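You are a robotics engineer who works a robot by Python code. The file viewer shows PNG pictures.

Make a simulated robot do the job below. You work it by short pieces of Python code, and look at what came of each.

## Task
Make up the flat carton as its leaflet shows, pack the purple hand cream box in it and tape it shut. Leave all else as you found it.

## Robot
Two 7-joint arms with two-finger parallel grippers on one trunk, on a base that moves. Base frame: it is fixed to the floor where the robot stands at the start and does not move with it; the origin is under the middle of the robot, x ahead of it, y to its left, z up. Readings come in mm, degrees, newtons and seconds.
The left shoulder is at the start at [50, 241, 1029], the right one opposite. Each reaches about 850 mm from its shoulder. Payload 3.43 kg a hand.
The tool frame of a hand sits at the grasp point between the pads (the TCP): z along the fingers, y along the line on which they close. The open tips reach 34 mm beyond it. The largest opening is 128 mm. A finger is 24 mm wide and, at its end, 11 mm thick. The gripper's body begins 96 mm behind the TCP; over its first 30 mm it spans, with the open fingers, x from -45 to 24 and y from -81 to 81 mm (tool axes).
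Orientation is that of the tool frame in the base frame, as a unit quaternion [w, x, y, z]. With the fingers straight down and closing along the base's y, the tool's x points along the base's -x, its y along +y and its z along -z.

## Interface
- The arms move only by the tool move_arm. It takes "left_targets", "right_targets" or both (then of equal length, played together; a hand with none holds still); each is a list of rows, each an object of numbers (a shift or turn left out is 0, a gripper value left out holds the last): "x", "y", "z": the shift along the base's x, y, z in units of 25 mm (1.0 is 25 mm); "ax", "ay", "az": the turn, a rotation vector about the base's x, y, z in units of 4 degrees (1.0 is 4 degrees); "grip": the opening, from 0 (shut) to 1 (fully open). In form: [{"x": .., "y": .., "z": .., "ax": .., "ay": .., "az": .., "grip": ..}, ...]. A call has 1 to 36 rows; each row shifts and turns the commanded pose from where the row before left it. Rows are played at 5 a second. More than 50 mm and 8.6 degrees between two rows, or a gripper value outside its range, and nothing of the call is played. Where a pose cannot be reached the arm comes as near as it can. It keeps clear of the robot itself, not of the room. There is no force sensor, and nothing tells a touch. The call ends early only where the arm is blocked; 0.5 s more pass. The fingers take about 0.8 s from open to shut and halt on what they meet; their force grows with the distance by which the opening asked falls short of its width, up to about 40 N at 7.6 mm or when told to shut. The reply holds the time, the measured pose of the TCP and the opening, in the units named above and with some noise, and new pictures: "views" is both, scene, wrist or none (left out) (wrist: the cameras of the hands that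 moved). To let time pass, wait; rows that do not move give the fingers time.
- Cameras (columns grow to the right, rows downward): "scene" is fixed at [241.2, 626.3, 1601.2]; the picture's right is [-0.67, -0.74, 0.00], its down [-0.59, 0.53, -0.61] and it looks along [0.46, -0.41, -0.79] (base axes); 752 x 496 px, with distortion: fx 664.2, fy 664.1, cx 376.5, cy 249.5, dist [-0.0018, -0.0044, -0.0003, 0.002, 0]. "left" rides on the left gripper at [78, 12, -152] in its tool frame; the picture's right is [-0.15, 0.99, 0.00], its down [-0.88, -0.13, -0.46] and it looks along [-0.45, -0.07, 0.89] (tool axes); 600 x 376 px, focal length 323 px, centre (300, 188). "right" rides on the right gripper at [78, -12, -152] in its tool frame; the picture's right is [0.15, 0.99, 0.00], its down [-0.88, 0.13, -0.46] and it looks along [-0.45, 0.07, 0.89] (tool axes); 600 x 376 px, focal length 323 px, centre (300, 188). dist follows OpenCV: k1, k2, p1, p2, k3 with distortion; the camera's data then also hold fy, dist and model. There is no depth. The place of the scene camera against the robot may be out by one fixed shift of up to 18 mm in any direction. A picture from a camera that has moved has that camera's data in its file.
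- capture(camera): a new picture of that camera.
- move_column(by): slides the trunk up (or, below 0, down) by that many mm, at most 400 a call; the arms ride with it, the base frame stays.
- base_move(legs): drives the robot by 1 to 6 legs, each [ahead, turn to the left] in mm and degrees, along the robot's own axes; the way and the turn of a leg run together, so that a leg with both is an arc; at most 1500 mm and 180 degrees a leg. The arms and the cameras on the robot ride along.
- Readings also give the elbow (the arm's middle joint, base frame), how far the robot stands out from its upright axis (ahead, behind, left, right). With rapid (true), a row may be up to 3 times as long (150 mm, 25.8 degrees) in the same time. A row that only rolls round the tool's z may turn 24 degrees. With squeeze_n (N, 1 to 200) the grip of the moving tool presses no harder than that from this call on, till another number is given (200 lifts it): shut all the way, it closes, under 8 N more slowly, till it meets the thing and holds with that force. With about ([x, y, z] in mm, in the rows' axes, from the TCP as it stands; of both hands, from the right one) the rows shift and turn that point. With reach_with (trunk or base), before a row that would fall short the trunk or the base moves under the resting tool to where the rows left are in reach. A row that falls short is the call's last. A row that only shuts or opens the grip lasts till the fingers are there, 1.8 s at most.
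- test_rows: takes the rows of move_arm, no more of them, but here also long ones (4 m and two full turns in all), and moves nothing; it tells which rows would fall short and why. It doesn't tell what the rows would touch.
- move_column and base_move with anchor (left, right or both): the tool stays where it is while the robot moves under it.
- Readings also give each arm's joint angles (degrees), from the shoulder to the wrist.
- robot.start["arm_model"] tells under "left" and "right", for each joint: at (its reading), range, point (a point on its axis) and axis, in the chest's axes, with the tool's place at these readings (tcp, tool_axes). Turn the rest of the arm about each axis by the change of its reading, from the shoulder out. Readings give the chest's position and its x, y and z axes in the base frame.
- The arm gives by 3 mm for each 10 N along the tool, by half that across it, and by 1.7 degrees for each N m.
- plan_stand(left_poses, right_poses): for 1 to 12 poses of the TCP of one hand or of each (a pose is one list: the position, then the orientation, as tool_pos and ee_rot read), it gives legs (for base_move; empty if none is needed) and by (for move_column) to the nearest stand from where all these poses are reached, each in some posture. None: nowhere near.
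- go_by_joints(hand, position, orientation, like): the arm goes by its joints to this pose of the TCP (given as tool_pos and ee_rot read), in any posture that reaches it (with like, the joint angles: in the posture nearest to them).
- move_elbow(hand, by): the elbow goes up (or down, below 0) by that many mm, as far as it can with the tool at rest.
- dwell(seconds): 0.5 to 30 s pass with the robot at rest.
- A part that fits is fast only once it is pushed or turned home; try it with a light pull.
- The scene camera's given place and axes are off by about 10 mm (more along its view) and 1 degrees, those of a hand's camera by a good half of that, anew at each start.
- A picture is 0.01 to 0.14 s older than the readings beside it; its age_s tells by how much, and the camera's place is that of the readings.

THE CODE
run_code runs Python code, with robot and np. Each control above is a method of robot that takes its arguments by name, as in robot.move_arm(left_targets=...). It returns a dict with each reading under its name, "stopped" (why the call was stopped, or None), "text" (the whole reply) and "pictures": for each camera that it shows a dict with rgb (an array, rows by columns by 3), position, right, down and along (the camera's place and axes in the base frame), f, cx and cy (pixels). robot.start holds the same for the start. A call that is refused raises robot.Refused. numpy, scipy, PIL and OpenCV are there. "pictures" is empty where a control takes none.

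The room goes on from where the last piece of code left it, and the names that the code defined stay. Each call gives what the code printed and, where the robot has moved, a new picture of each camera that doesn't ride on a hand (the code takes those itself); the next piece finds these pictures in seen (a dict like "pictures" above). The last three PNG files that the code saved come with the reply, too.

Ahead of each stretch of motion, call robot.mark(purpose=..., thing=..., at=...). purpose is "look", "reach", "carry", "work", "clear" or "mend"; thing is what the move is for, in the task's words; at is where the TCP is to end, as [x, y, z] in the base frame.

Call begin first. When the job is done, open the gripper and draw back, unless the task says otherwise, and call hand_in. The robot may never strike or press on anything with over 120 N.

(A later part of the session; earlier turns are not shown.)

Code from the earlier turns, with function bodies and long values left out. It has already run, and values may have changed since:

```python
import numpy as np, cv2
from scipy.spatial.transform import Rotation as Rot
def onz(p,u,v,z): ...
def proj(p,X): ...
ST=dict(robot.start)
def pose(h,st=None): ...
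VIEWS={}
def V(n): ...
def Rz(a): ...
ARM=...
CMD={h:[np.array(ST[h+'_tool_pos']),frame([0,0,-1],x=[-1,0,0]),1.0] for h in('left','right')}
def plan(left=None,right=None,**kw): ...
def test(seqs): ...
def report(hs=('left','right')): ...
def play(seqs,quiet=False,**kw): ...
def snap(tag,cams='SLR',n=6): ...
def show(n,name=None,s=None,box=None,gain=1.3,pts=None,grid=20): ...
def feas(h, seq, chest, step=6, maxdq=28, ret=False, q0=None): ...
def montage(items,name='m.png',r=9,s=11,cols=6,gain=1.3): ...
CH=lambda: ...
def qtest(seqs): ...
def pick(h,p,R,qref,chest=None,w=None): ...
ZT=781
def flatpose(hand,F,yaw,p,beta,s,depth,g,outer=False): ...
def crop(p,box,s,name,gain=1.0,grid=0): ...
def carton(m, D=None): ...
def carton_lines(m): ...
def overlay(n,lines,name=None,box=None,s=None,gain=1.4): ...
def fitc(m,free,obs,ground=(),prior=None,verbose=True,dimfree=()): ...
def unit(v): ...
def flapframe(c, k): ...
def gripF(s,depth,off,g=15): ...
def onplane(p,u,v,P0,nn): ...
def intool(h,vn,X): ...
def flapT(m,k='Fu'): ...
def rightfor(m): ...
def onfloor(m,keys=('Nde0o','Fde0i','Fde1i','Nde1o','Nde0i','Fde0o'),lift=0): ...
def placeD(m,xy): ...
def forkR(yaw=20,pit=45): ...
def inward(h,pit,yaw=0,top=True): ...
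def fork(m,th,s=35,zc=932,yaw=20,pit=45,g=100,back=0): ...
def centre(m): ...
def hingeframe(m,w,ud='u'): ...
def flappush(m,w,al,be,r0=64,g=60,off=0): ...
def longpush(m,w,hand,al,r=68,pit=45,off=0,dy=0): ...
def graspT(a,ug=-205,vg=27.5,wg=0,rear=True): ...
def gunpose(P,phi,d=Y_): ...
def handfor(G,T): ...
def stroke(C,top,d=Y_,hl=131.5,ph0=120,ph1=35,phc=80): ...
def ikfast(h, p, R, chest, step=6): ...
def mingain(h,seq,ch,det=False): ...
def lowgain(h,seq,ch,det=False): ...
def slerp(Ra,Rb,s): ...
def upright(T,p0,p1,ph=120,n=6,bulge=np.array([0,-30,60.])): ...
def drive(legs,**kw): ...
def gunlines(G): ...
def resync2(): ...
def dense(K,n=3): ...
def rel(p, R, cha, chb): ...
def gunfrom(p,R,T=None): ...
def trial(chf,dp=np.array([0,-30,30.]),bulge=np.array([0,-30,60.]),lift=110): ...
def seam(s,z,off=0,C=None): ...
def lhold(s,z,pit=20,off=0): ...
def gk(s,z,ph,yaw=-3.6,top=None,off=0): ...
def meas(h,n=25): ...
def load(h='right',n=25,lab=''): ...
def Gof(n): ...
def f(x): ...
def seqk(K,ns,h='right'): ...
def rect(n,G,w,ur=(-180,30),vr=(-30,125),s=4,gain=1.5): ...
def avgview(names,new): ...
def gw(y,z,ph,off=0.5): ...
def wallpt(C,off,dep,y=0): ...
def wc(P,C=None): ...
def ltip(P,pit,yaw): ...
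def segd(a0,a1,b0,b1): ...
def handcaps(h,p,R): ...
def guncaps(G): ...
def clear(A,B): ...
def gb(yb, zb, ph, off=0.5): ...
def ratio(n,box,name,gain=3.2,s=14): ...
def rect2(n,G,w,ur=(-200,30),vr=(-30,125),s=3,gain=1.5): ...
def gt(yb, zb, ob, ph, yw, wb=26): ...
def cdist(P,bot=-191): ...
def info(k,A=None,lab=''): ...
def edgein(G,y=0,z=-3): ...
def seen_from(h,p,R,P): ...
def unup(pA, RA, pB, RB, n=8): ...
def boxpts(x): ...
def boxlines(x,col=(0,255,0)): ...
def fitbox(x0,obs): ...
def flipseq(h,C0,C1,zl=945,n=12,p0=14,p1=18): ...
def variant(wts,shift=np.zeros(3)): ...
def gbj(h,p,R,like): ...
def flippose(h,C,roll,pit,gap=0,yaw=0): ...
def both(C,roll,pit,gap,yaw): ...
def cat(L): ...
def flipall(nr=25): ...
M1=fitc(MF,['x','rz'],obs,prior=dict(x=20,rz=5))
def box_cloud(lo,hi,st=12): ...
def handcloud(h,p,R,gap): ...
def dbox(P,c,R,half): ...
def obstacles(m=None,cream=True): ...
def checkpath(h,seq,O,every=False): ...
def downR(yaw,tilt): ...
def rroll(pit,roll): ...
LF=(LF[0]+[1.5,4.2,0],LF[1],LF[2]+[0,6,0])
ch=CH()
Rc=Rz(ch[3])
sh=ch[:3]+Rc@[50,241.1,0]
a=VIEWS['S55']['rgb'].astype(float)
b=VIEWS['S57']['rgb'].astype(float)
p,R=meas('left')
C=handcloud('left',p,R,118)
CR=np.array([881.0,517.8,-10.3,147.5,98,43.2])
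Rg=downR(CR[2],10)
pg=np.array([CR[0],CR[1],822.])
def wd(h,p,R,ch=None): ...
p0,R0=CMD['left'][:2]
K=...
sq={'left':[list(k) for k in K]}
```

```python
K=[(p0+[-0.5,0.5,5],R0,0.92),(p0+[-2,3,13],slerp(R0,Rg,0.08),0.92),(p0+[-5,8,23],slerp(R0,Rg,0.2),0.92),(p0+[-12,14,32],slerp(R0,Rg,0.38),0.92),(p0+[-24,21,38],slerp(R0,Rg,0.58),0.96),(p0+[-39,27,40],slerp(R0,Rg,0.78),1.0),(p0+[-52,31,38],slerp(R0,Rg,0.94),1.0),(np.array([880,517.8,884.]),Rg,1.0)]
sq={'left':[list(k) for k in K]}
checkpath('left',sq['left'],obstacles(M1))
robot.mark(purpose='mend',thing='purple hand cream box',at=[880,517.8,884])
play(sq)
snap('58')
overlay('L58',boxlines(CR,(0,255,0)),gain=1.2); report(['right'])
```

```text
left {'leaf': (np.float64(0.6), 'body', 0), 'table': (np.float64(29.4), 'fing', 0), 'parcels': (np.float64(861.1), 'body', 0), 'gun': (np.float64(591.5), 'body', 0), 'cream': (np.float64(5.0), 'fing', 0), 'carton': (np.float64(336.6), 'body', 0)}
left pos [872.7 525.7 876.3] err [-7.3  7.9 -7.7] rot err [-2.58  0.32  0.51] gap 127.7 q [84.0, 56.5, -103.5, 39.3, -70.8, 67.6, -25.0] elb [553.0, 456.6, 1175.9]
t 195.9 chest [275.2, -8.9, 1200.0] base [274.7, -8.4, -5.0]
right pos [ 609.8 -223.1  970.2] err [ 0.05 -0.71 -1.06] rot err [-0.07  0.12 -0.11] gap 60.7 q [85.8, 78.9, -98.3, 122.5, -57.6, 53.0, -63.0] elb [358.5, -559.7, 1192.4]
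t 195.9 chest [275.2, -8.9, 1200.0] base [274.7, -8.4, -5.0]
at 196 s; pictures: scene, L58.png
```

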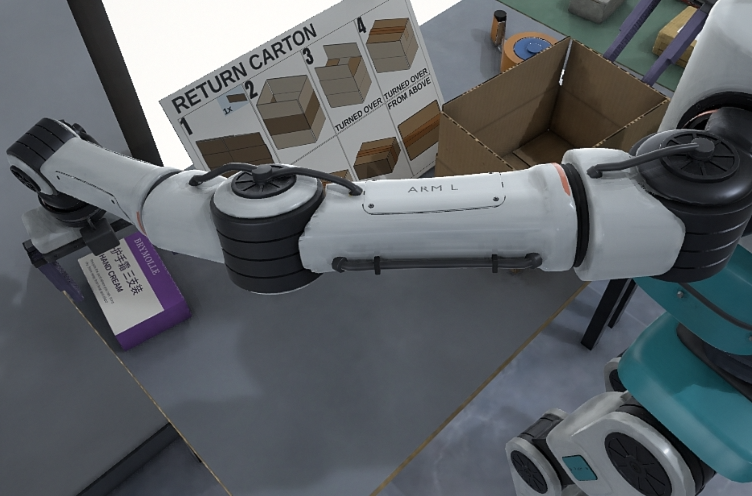

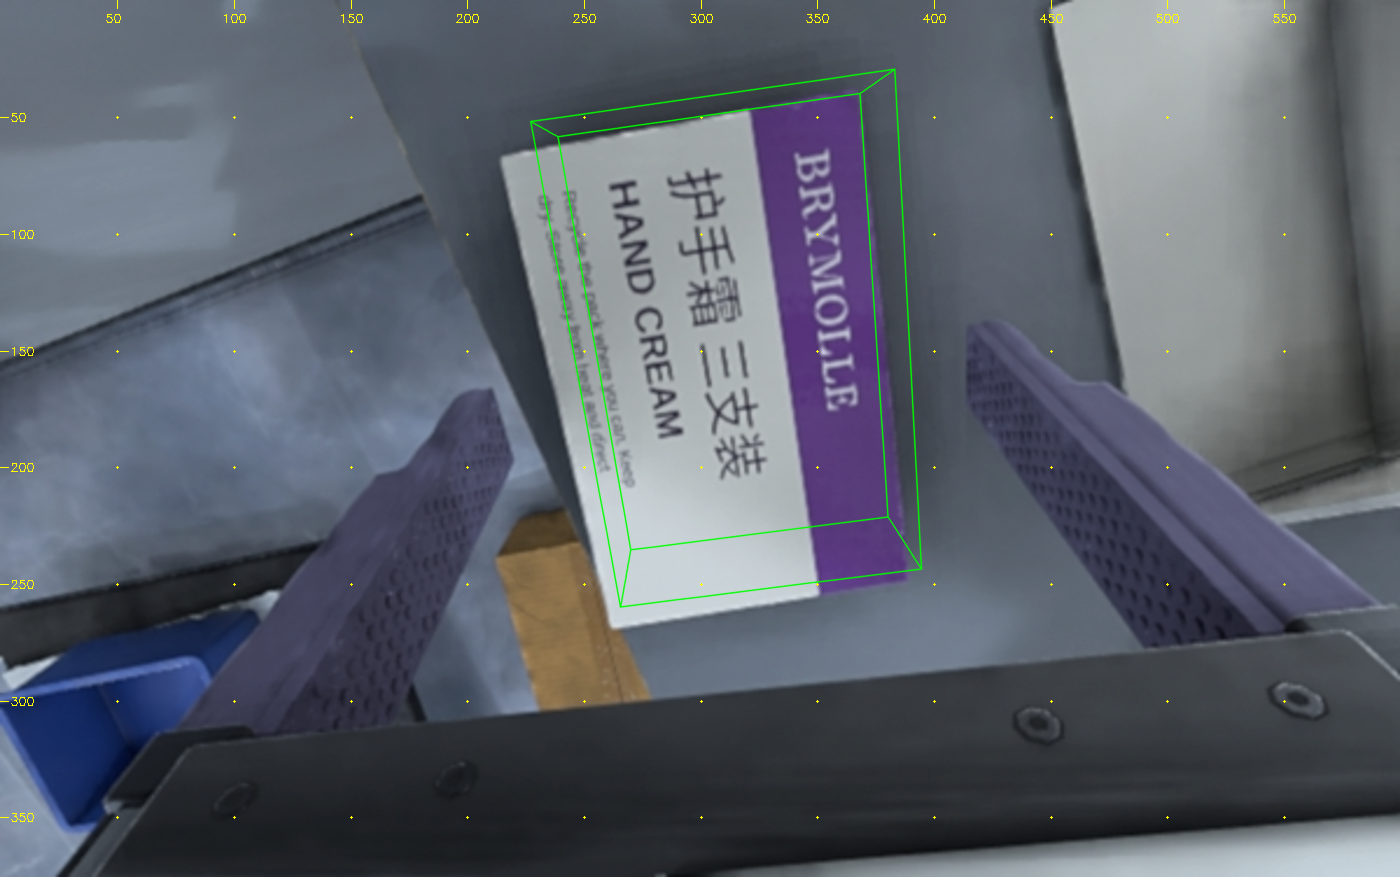

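```python
pl,Rl=meas('left',30); pr_,Rr2=meas('right',30)
print(pl,pose('left')[0],np.degrees(Rot.from_matrix(Rl@CMD['left'][1].T).as_rotvec()),'| right',pr_-CMD['right'][0])
CMD['left'][0]=pl; CMD['left'][1]=Rl
ob=[('L58','flt',213.8,66.3),('L58','frt',367.7,39.3),('L58','nrt',388.8,247.7),('L58','nlt',261.5,268.8)]
montage(ob,r=10,s=14,cols=4,gain=1.5)
Pk=np.array([onz(V('L58'),k[2],k[3],ZT+43.2) for k in ob]); print(Pk.round(1),Pk.mean(0))
d1=(Pk[0]+Pk[1]-Pk[2]-Pk[3])/2; d2=(Pk[0]+Pk[3]-Pk[1]-Pk[2])/2
print(np.linalg.norm(d1),np.linalg.norm(d2),np.degrees(np.arctan2(d1[1],d1[0])),np.degrees(np.arctan2(-d2[0],d2[1])))
print('table edge',onz(V('L58'),181,83,ZT),onz(V('L58'),243,217,ZT),onz(V('L58'),278,297,ZT))
```

```text
[872.13 526.57 876.38] [872.7 525.7 876.3] [-2.61  0.22  0.6 ] | right [ 0.17 -0.56 -0.91]
[[956.7 563.9 824.2]
 [942.  466.8 824.2]
 [797.3 487.5 824.2]
 [810.5 584.7 824.2]] [876.6  525.71 824.2 ]
146.93092027762418 98.11286735773972 -8.128838359932002 -8.1876313360375
table edge [959.03 601.27 781.  ] [840.56 595.51 781.  ] [754.29 593.09 781.  ]
at 196 s; pictures: m.png
```

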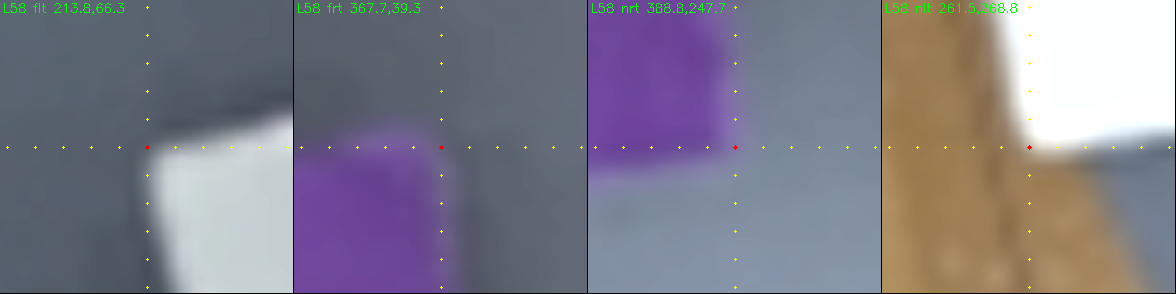

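```python
CR=np.array([876.6,525.7,-8.2,147.2,98,43.2])
Rg=downR(CR[2],10); pg=np.array([CR[0]-0.5,CR[1],823.])
sq=plan(left=[(pg+[-1,0,32],Rg,1.0),(pg,Rg,1.0)],v=14)
print(wd('left',pg,Rg)); checkpath('left',sq['left'],obstacles(M1))
r=test(sq)
if 'every row is in reach' in r['text']:
    robot.mark(purpose='reach',thing='purple hand cream box',at=[float(v) for v in pg])
    sq['left']+=[[pg,Rg,0.66]]
    play(sq,squeeze_n=22)
    snap('59',cams='SL')
    overlay('L59',boxlines(CR,(0,255,0)),gain=1.2)
```

```text
594.410150796423
left {'leaf': (np.float64(54.4), 'body', 2), 'table': (np.float64(6.4), 'fing', 5), 'parcels': (np.float64(914.1), 'fing', 5), 'gun': (np.float64(638.6), 'fing', 5), 'cream': (np.float64(14.4), 'fing', 1), 'carton': (np.float64(377.8), 'body', 5)}
TEST 6 rows: every row is in reach
left pos [876.6 523.9 824.7] err [ 0.5 -1.8  1.7] rot err [ 0.14 -0.25 -0.19] gap 98.4 q [77.4, 52.8, -103.4, 35.7, -70.8, 60.9, -23.8] elb [563.0, 443.6, 1151.2]
t 199.2 chest [275.1, -8.8, 1200.0] base [274.6, -8.4, -5.0]
at 199 s; pictures: scene, L59.png
```

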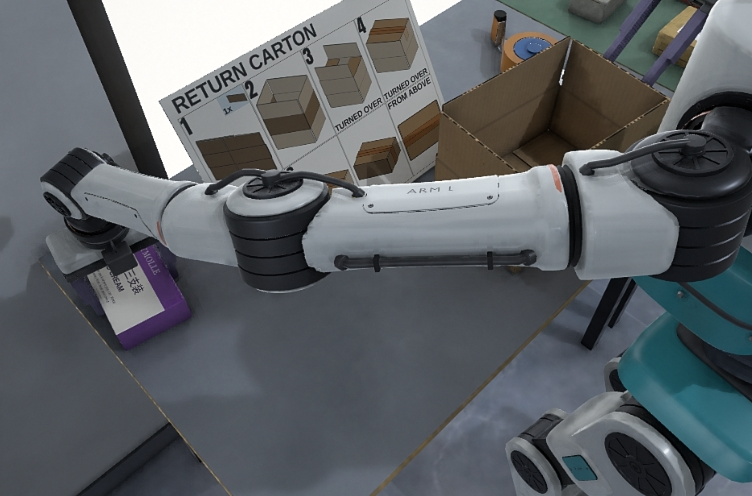

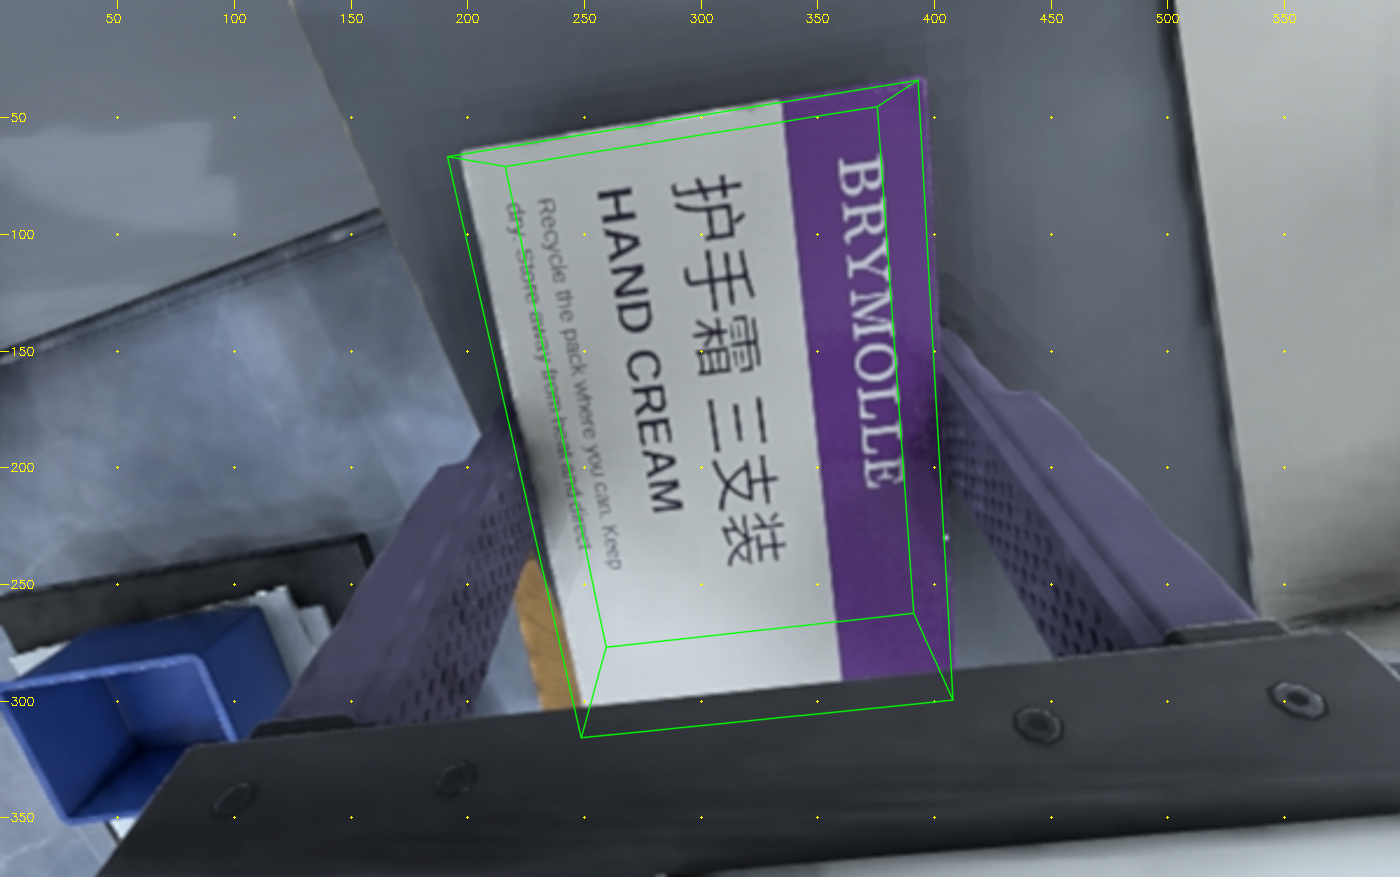

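```python
pl,Rl=meas('left',20); print(pl-pg)
crc=np.array([CR[0]+0.6,CR[1]-1.6,ZT+CR[5]/2]); CRH=(Rl.T@(crc-pl),Rl.T@Rz(CR[2]-0.3))   # the box in the hand
def creamcloud(p,R): return p+(CRH[0]+box_cloud(-CR[3:6]/2,CR[3:6]/2)@CRH[1].T)@R.T
cc=centre(M1); Rp=downR(-3.8,10); pp=np.array([cc[0],cc[1],1030.])
K=[(pg+[-4,2,40],Rg,None),(np.array([800,532,925.]),slerp(Rg,Rp,0.2),None),(np.array([695,470,995.]),slerp(Rg,Rp,0.5),None),(np.array([632,300,1035.]),slerp(Rg,Rp,0.85),None),(np.array([620,90,1042.]),Rp,None),(pp,Rp,None)]
sq=plan(left=K,v=36)
O=obstacles(M1,cream=False); checkpath('left',sq['left'],O)
print({o:round(min(dbox(creamcloud(s[0],s[1]),*b).min() for s in sq['left'][1:]),1) for o,b in O.items()})
print('hands',min(clear(handcaps('left',s[0],s[1]),handcaps('right',*CMD['right'][:2])) for s in sq['left']), [round(wd('left',s[0],s[1])) for s in sq['left']])
full={'left':sq['left']+[[pp-[0,0,100],Rp,0.66],[pp-[0,0,201],Rp,0.66]]}
r=test(full); print(feas('left',dense([(s[0],s[1]) for s in full['left']],2),CH(),q0=np.array(ST['left_joint angles'])))
if 'every row is in reach' in r['text']:
    robot.mark(purpose='carry',thing='purple hand cream box',at=[float(cc[0]),float(cc[1]),830.])
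    play(sq)
    snap('60')
    p,R=pose('left',VIEWS['L60']['st']); cb=p+R@CRH[0]; CRn=CR.copy(); CRn[:2]=cb[:2]; CRn[2]=-4
    def heldlines(p,R,col=(255,0,255)):
        x=np.array([0,0,0,*CR[3:6]]); return [([p+R@(CRH[0]+CRH[1]@(q-[0,0,ZT+CR[5]/2])) for q in L],col) for L,_ in boxlines(x)]
    for n in('L60','R60','S60'): overlay(n,carton_lines(M1)+heldlines(p,R),gain=1.2)
```

```text
[ 0.   -1.79  1.68]
left {'leaf': (np.float64(55.3), 'body', 0), 'table': (np.float64(19.6), 'fing', 0), 'parcels': (np.float64(391.1), 'fing', 24), 'gun': (np.float64(221.9), 'fing', 24), 'carton': (np.float64(22.4), 'fing', 24)}
{'leaf': np.float64(69.0), 'table': np.float64(35.6), 'parcels': np.float64(388.1), 'gun': np.float64(205.5), 'carton': np.float64(14.1)}
hands (np.float64(113.63404344260013), 'body', 'cam') [591, 584, 568, 540, 514, 486, 453, 420, 393, 365, 337, 309, 285, 268, 257, 250, 249, 253, 262, 275, 293, 313, 335, 352, 361]
TEST 27 rows: every row is in reach
(4, None)
left pos [ 622.1  -46.2 1027.9] err [ 0.6 -3.2 -2.1] rot err [ 0.24  0.12 -0.2 ] gap 98.4 q [109.2, 12.4, -95.2, 114.6, -82.8, 83.8, 102.3] elb [639.2, 245.5, 1298.5]
t 204.6 chest [276.1, -9.5, 1199.9] base [274.6, -8.4, -5.0]
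at 205 s; pictures: scene, L60.png, R60.png, S60.png
```

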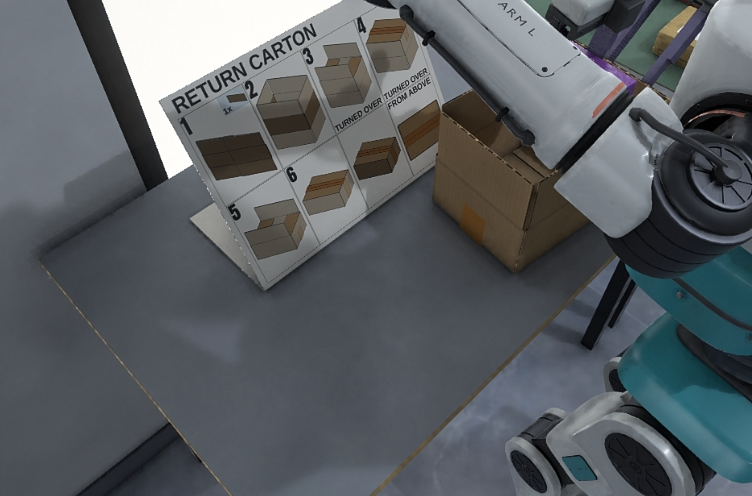

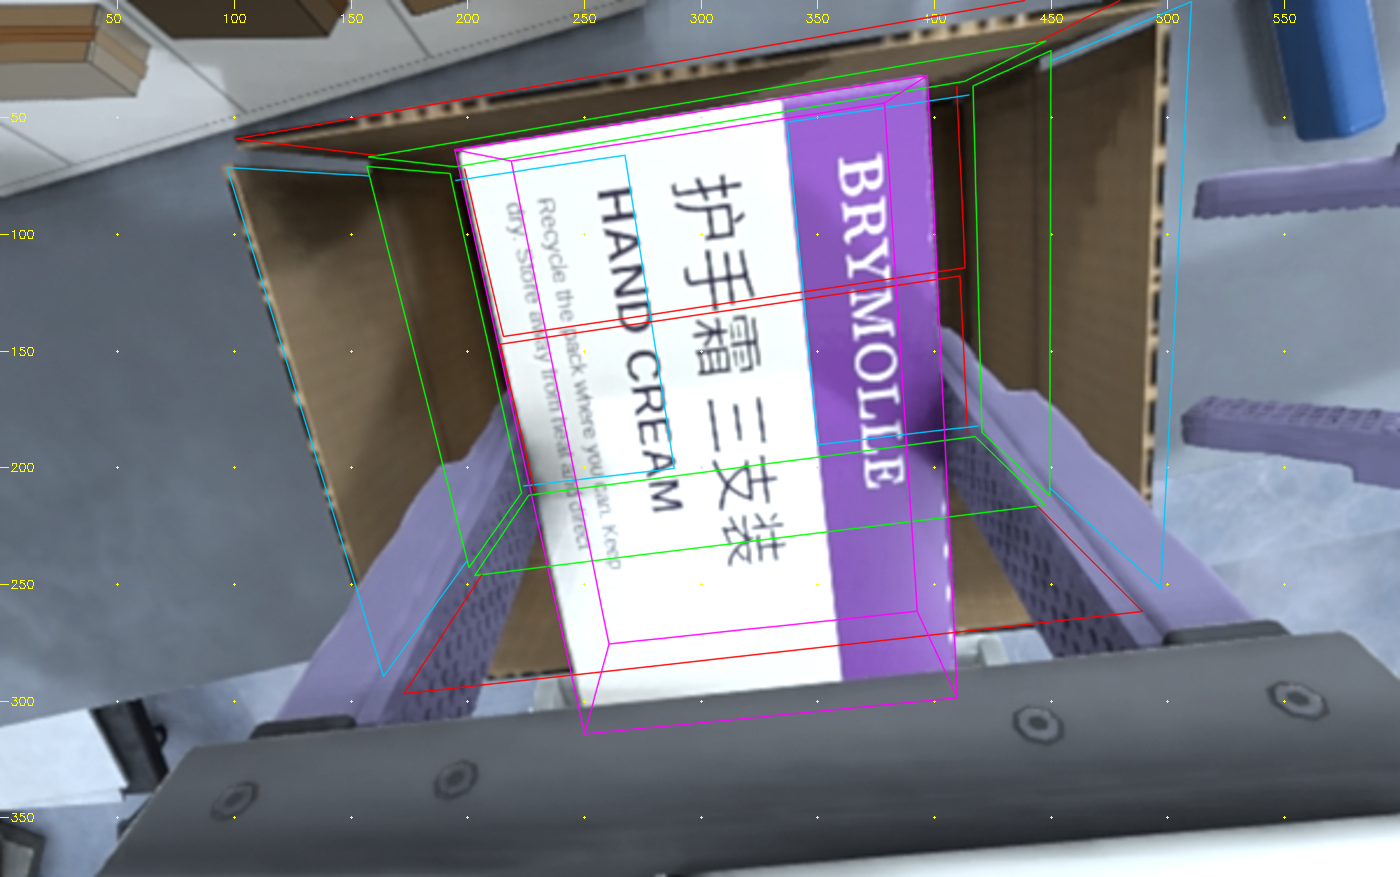

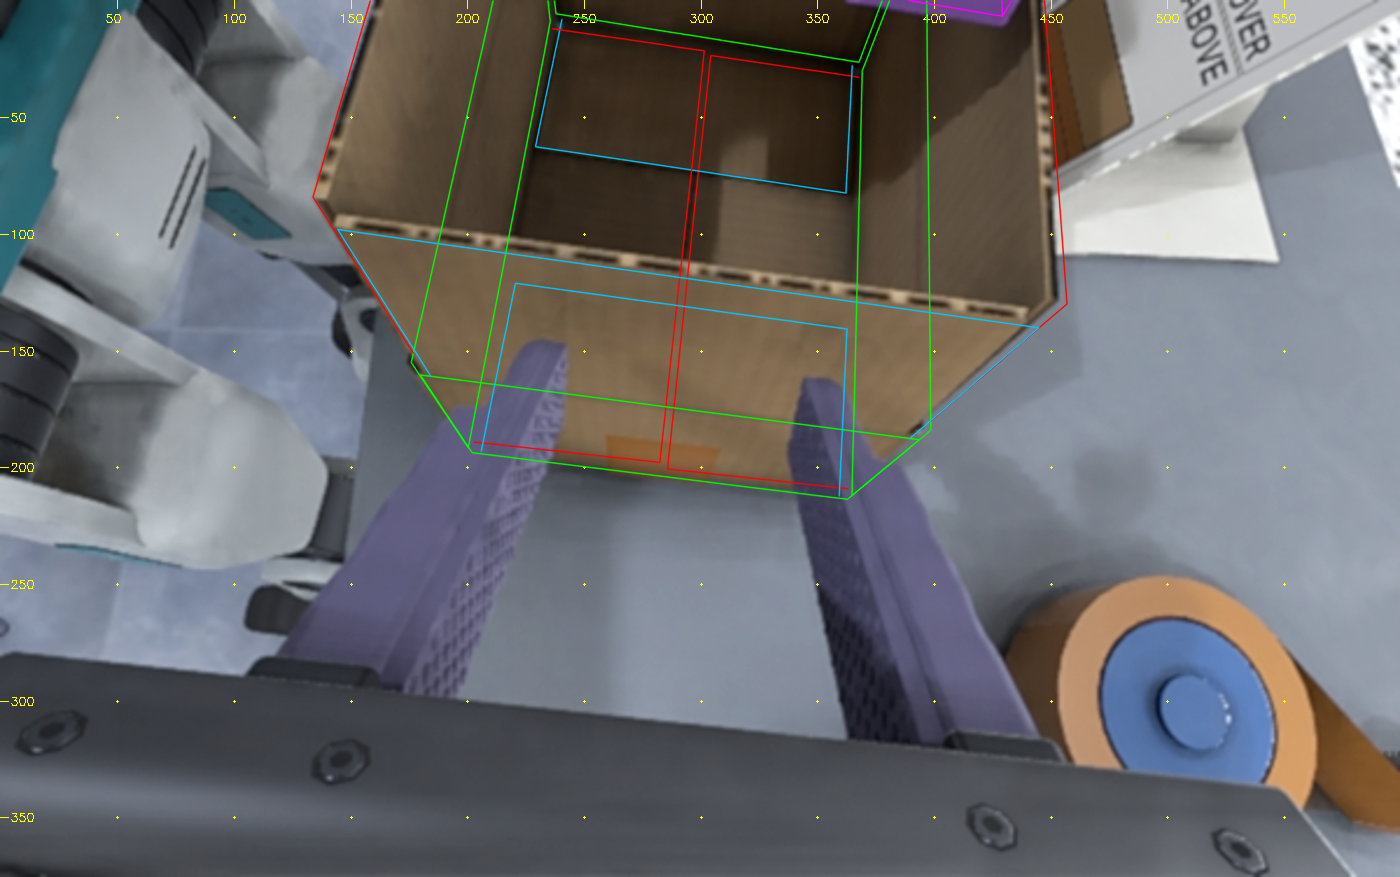

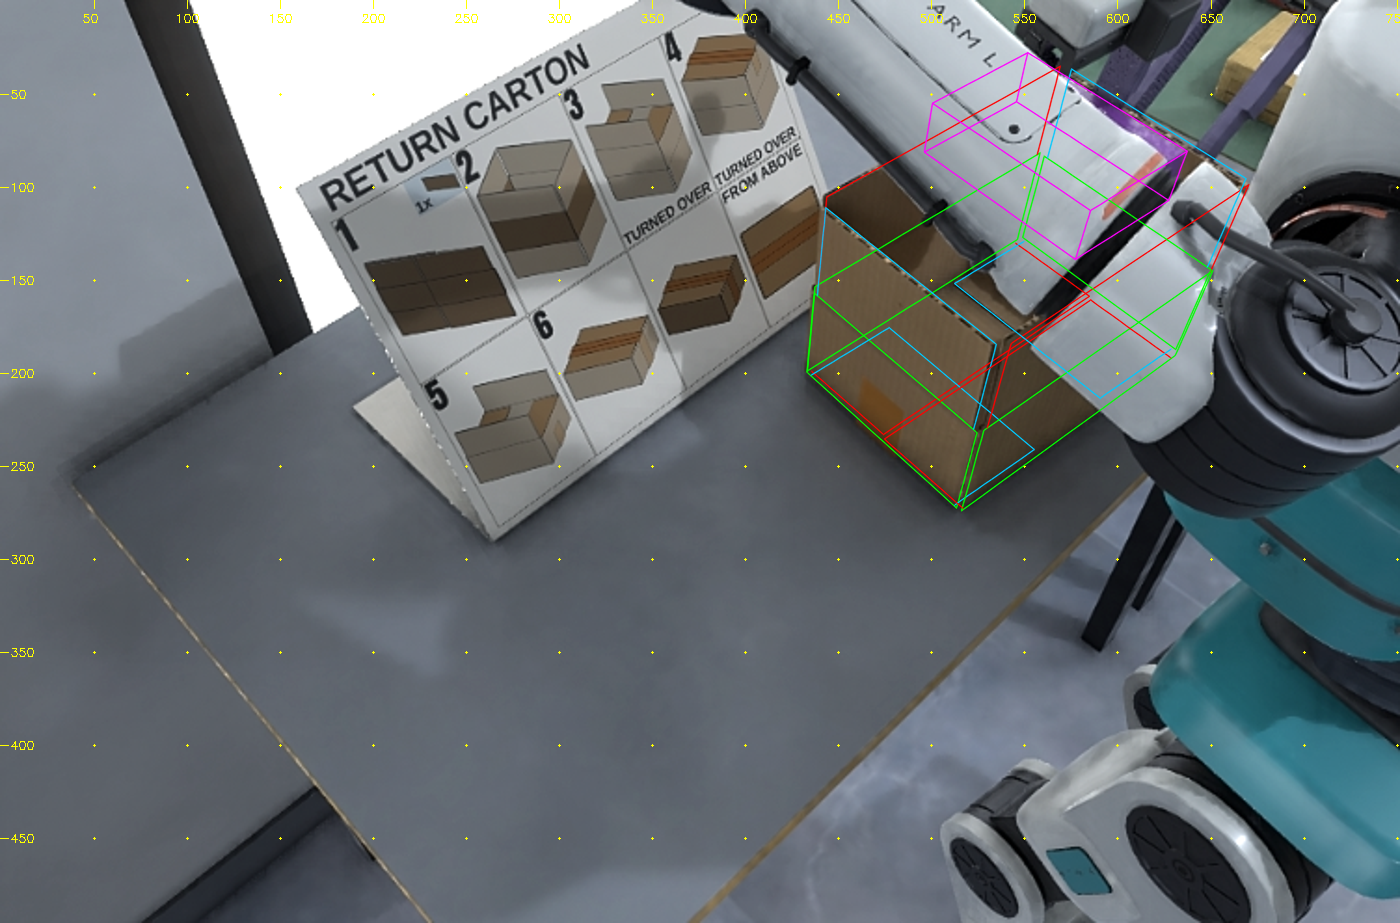

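```python
show('L60',box=(80,40,220,200),name='a.png',gain=2.0); show('L60',box=(400,0,520,230),name='b.png',gain=2.0)
c=carton(M1)
for k in ('Lue0o','Lue0i','Lur0o','Lur0i','Fue1o','Fur1o','Fur1i','Rue1o','Rue1i','Rur1o','Rur1i','Fue0o','Fur0i'): print(k,proj(V('L60'),c[k])[0].round(1))
```

```text
Lue0o [96.6 71. ]
Lue0i [100.8  70.4]
Lur0o [157.6  74.7]
Lur0i [160.6  74.2]
Fue1o [100.8  58.8]
Fur1o [161.  66.]
Fur1i [161.9  69.4]
Rue1o [509.9  -0.1]
Rue1i [504.8   0.7]
Rur1o [449.7  25.5]
Rur1i [446.1  26. ]
Fue0o [500.9 -11.4]
Fur0i [443.2  21.6]
at 205 s; pictures: a.png, b.png
```

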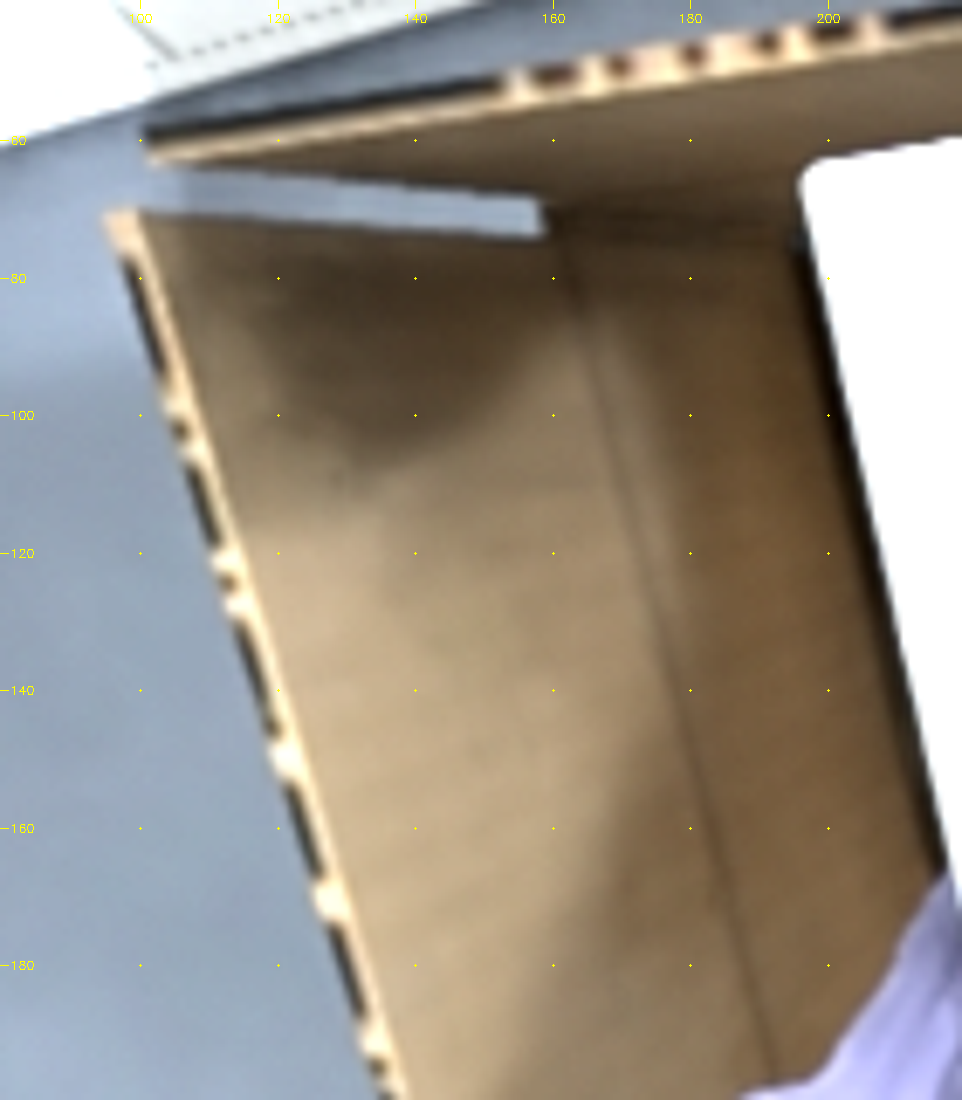

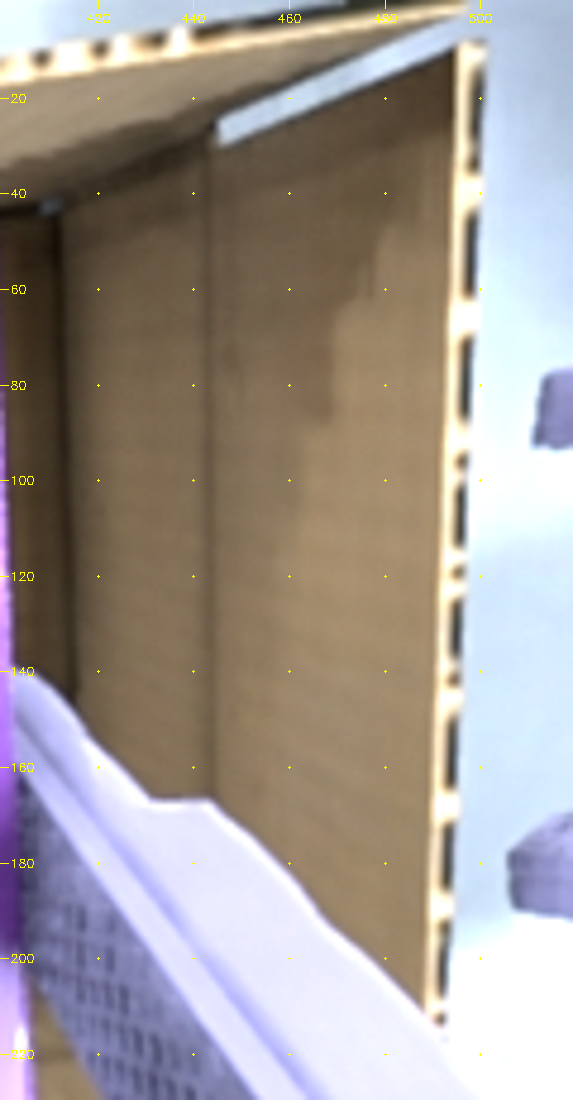

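```python
obs=[('L60','Lue0o',94.5,70.3),('L60','Lue0i',99.7,69.8),('L60','Lur0i',161,74.3),('L60','Fue1o',100.5,57.5),('L60','Fue1i',101,63.3),('L60','Rue1o',501,8),('L60','Rue1i',495.3,8.6),('L60','Rur1i',443,30),
 ('L60',('Ruh1i','Ruh0i'),444,160),('L60',('Luh0i','Luh1i'),192.5,193),('L60',('Rue1o','Rue0o'),493,212),('L60',('Lue0o','Lue1o'),134,196),('L60',('Nue0o','Nue1o'),215,291.5),('L60',('Nue1o','Nue0o'),440,267.5)]
M2=fitc(M1,['x','y','rz','th','uL','uR','uF','uN'],obs,prior=dict(x=20,y=20,rz=5,th=2,uL=3,uR=3,uF=3,uN=3)); print(centre(M2))
M2b=fitc(M1,['x','y','rz','th','uL','uR','uF','uN'],obs,prior=dict(x=20,y=20,rz=5,th=2,uL=3,uR=3,uF=3,uN=3),dimfree=['L'])
p,R=pose('left',VIEWS['L60']['st']); print(p,p-CMD['left'][0],'cream centre',p+R@CRH[0])
overlay('L60',carton_lines(M2),gain=1.2); overlay('R60',carton_lines(M2),gain=1.2); overlay('S60',carton_lines(M2),box=(400,0,720,300))
```

```text
{'x': 719.1, 'y': 80.8, 'z': 832.7, 'rx': 0.0, 'ry': 0.0, 'rz': -4.3, 'th': 90.2, 'uF': -0.2, 'uL': -0.3, 'uN': 0.9, 'uR': 2.9, 'dF': 90.0, 'dL': 90.0, 'dN': 90.0, 'dR': 90.0} {}
[('L60', 'Rur1i', [2.4, 0.4]), ('L60', ('Ruh1i', 'Ruh0i'), [-2.2, 0.0]), ('L60', ('Luh0i', 'Luh1i'), [1.9, 0.0])] []
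[619.97 -42.72 882.7 ]
{'x': 719.0, 'y': 80.2, 'z': 832.7, 'rx': 0.0, 'ry': 0.0, 'rz': -4.3, 'th': 90.4, 'uF': -0.2, 'uL': -0.7, 'uN': 0.9, 'uR': 1.6, 'dF': 90.0, 'dL': 90.0, 'dN': 90.0, 'dR': 90.0} {'L': 257.7}
[] []
[ 620.3   -45.36 1028.48] [-1.2  -2.36 -1.52] cream centre [ 621.22  -45.01 1006.4 ]
at 205 s; pictures: L60.png, R60.png, S60.png
```

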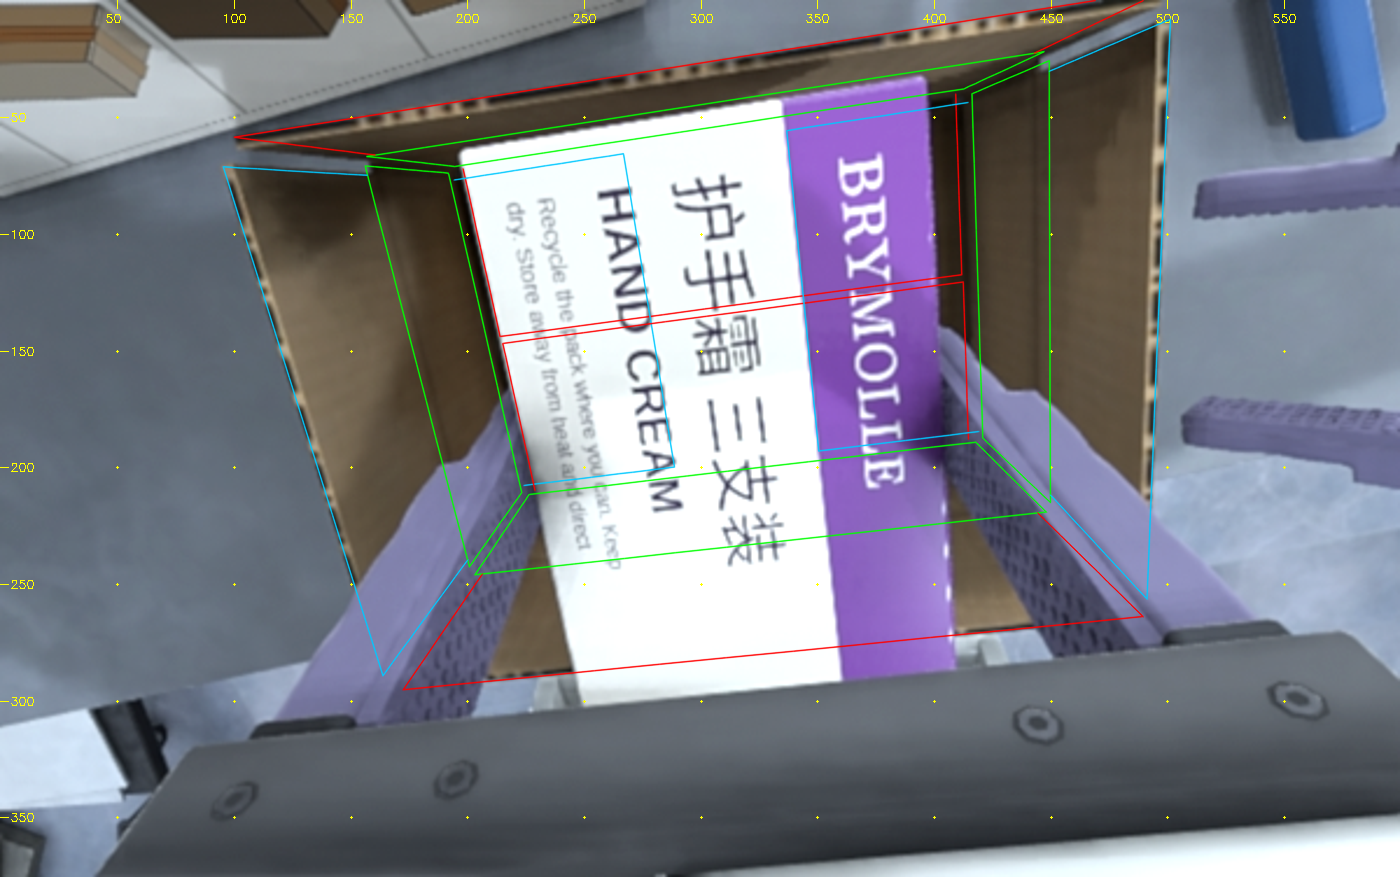

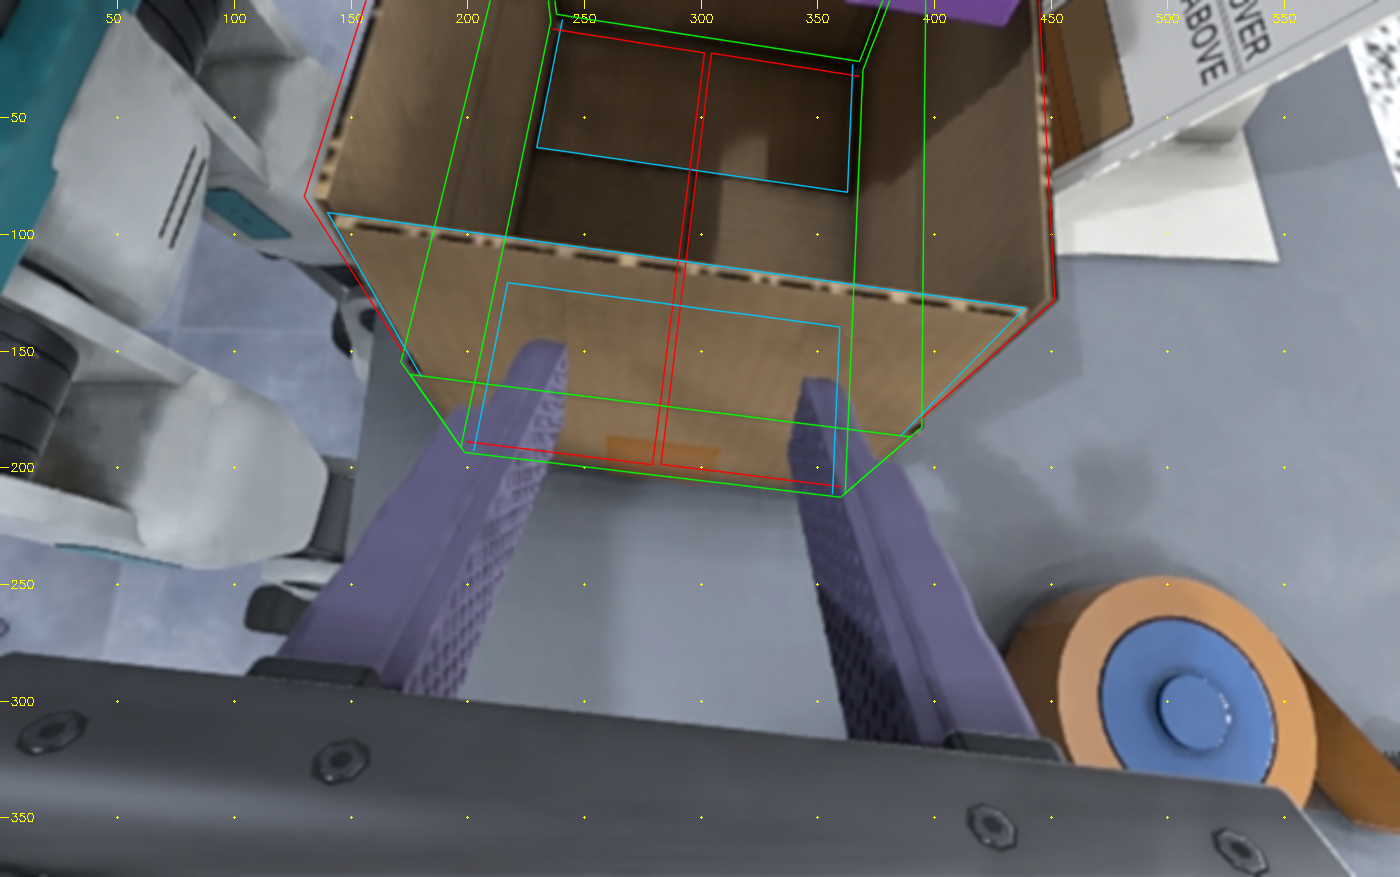

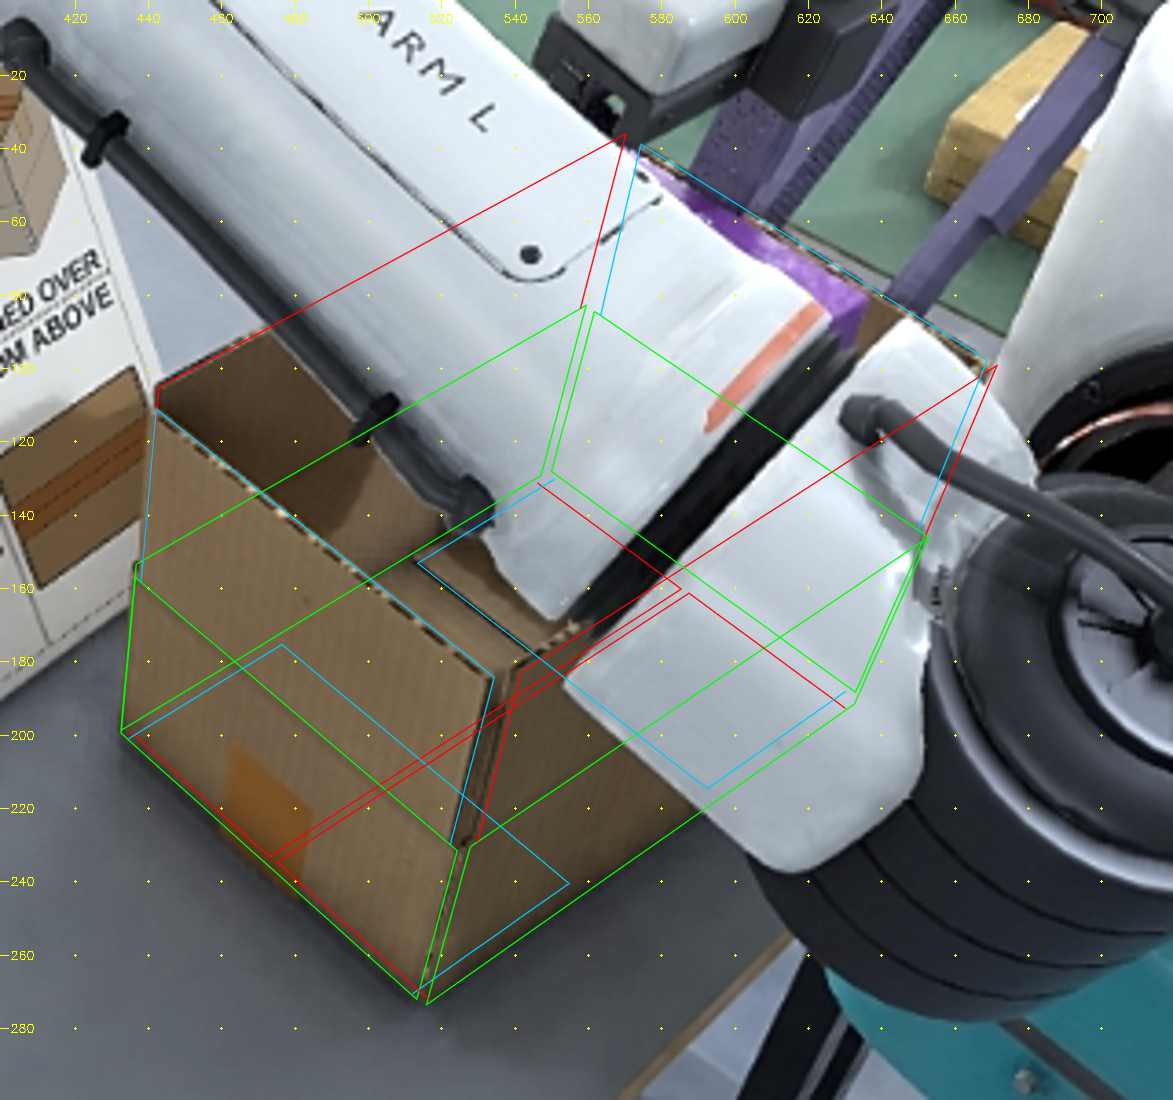

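```python
M=dict(M2); M['rz']=-4.1; M['th']=90.0; M['uR']=1.5; M['uN']=0.3; c_=centre(M); M['x']+=620.6-c_[0]; M['y']+=-42.3-c_[1]
Rp2=downR(-4.0,10); pd=CMD['left'][0]+[-0.3,2.8,0]; pd[2]=831.5
sq=plan(left=[(np.r_[pd[:2],1005.],Rp2,None),(np.r_[pd[:2],860.],Rp2,None),(pd,Rp2,None)],v=24)
r=test(sq)
if 'every row is in reach' in r['text']:
    robot.mark(purpose='carry',thing='purple hand cream box',at=[float(v) for v in pd])
    play(sq)
    p,R=load('left')
    print('cream centre',p+R@CRH[0])
    snap('61')
    for n in('L61','R61','S61'): overlay(n,carton_lines(M)+heldlines(p,R),gain=1.3)
```

```text
TEST 11 rows: every row is in reach
left pos [621.8 -43.8 831.7] err [ 0.6 -3.6  0.2] rot err [ 0.24  0.12 -0.  ] gap 98.4 q [90.9, 7.4, -116.1, 110.8, -108.9, 68.7, 110.0] elb [656.7, 220.9, 1191.4]
t 207.2 chest [275.6, -9.9, 1196.7] base [274.7, -8.4, -5.0]
 left dp [ 0.7 -1.2  1.7] drot [0.19 0.13 0.07]
cream centre [622.92 -41.12 811.15]
at 207 s; pictures: scene, L61.png, R61.png, S61.png
```

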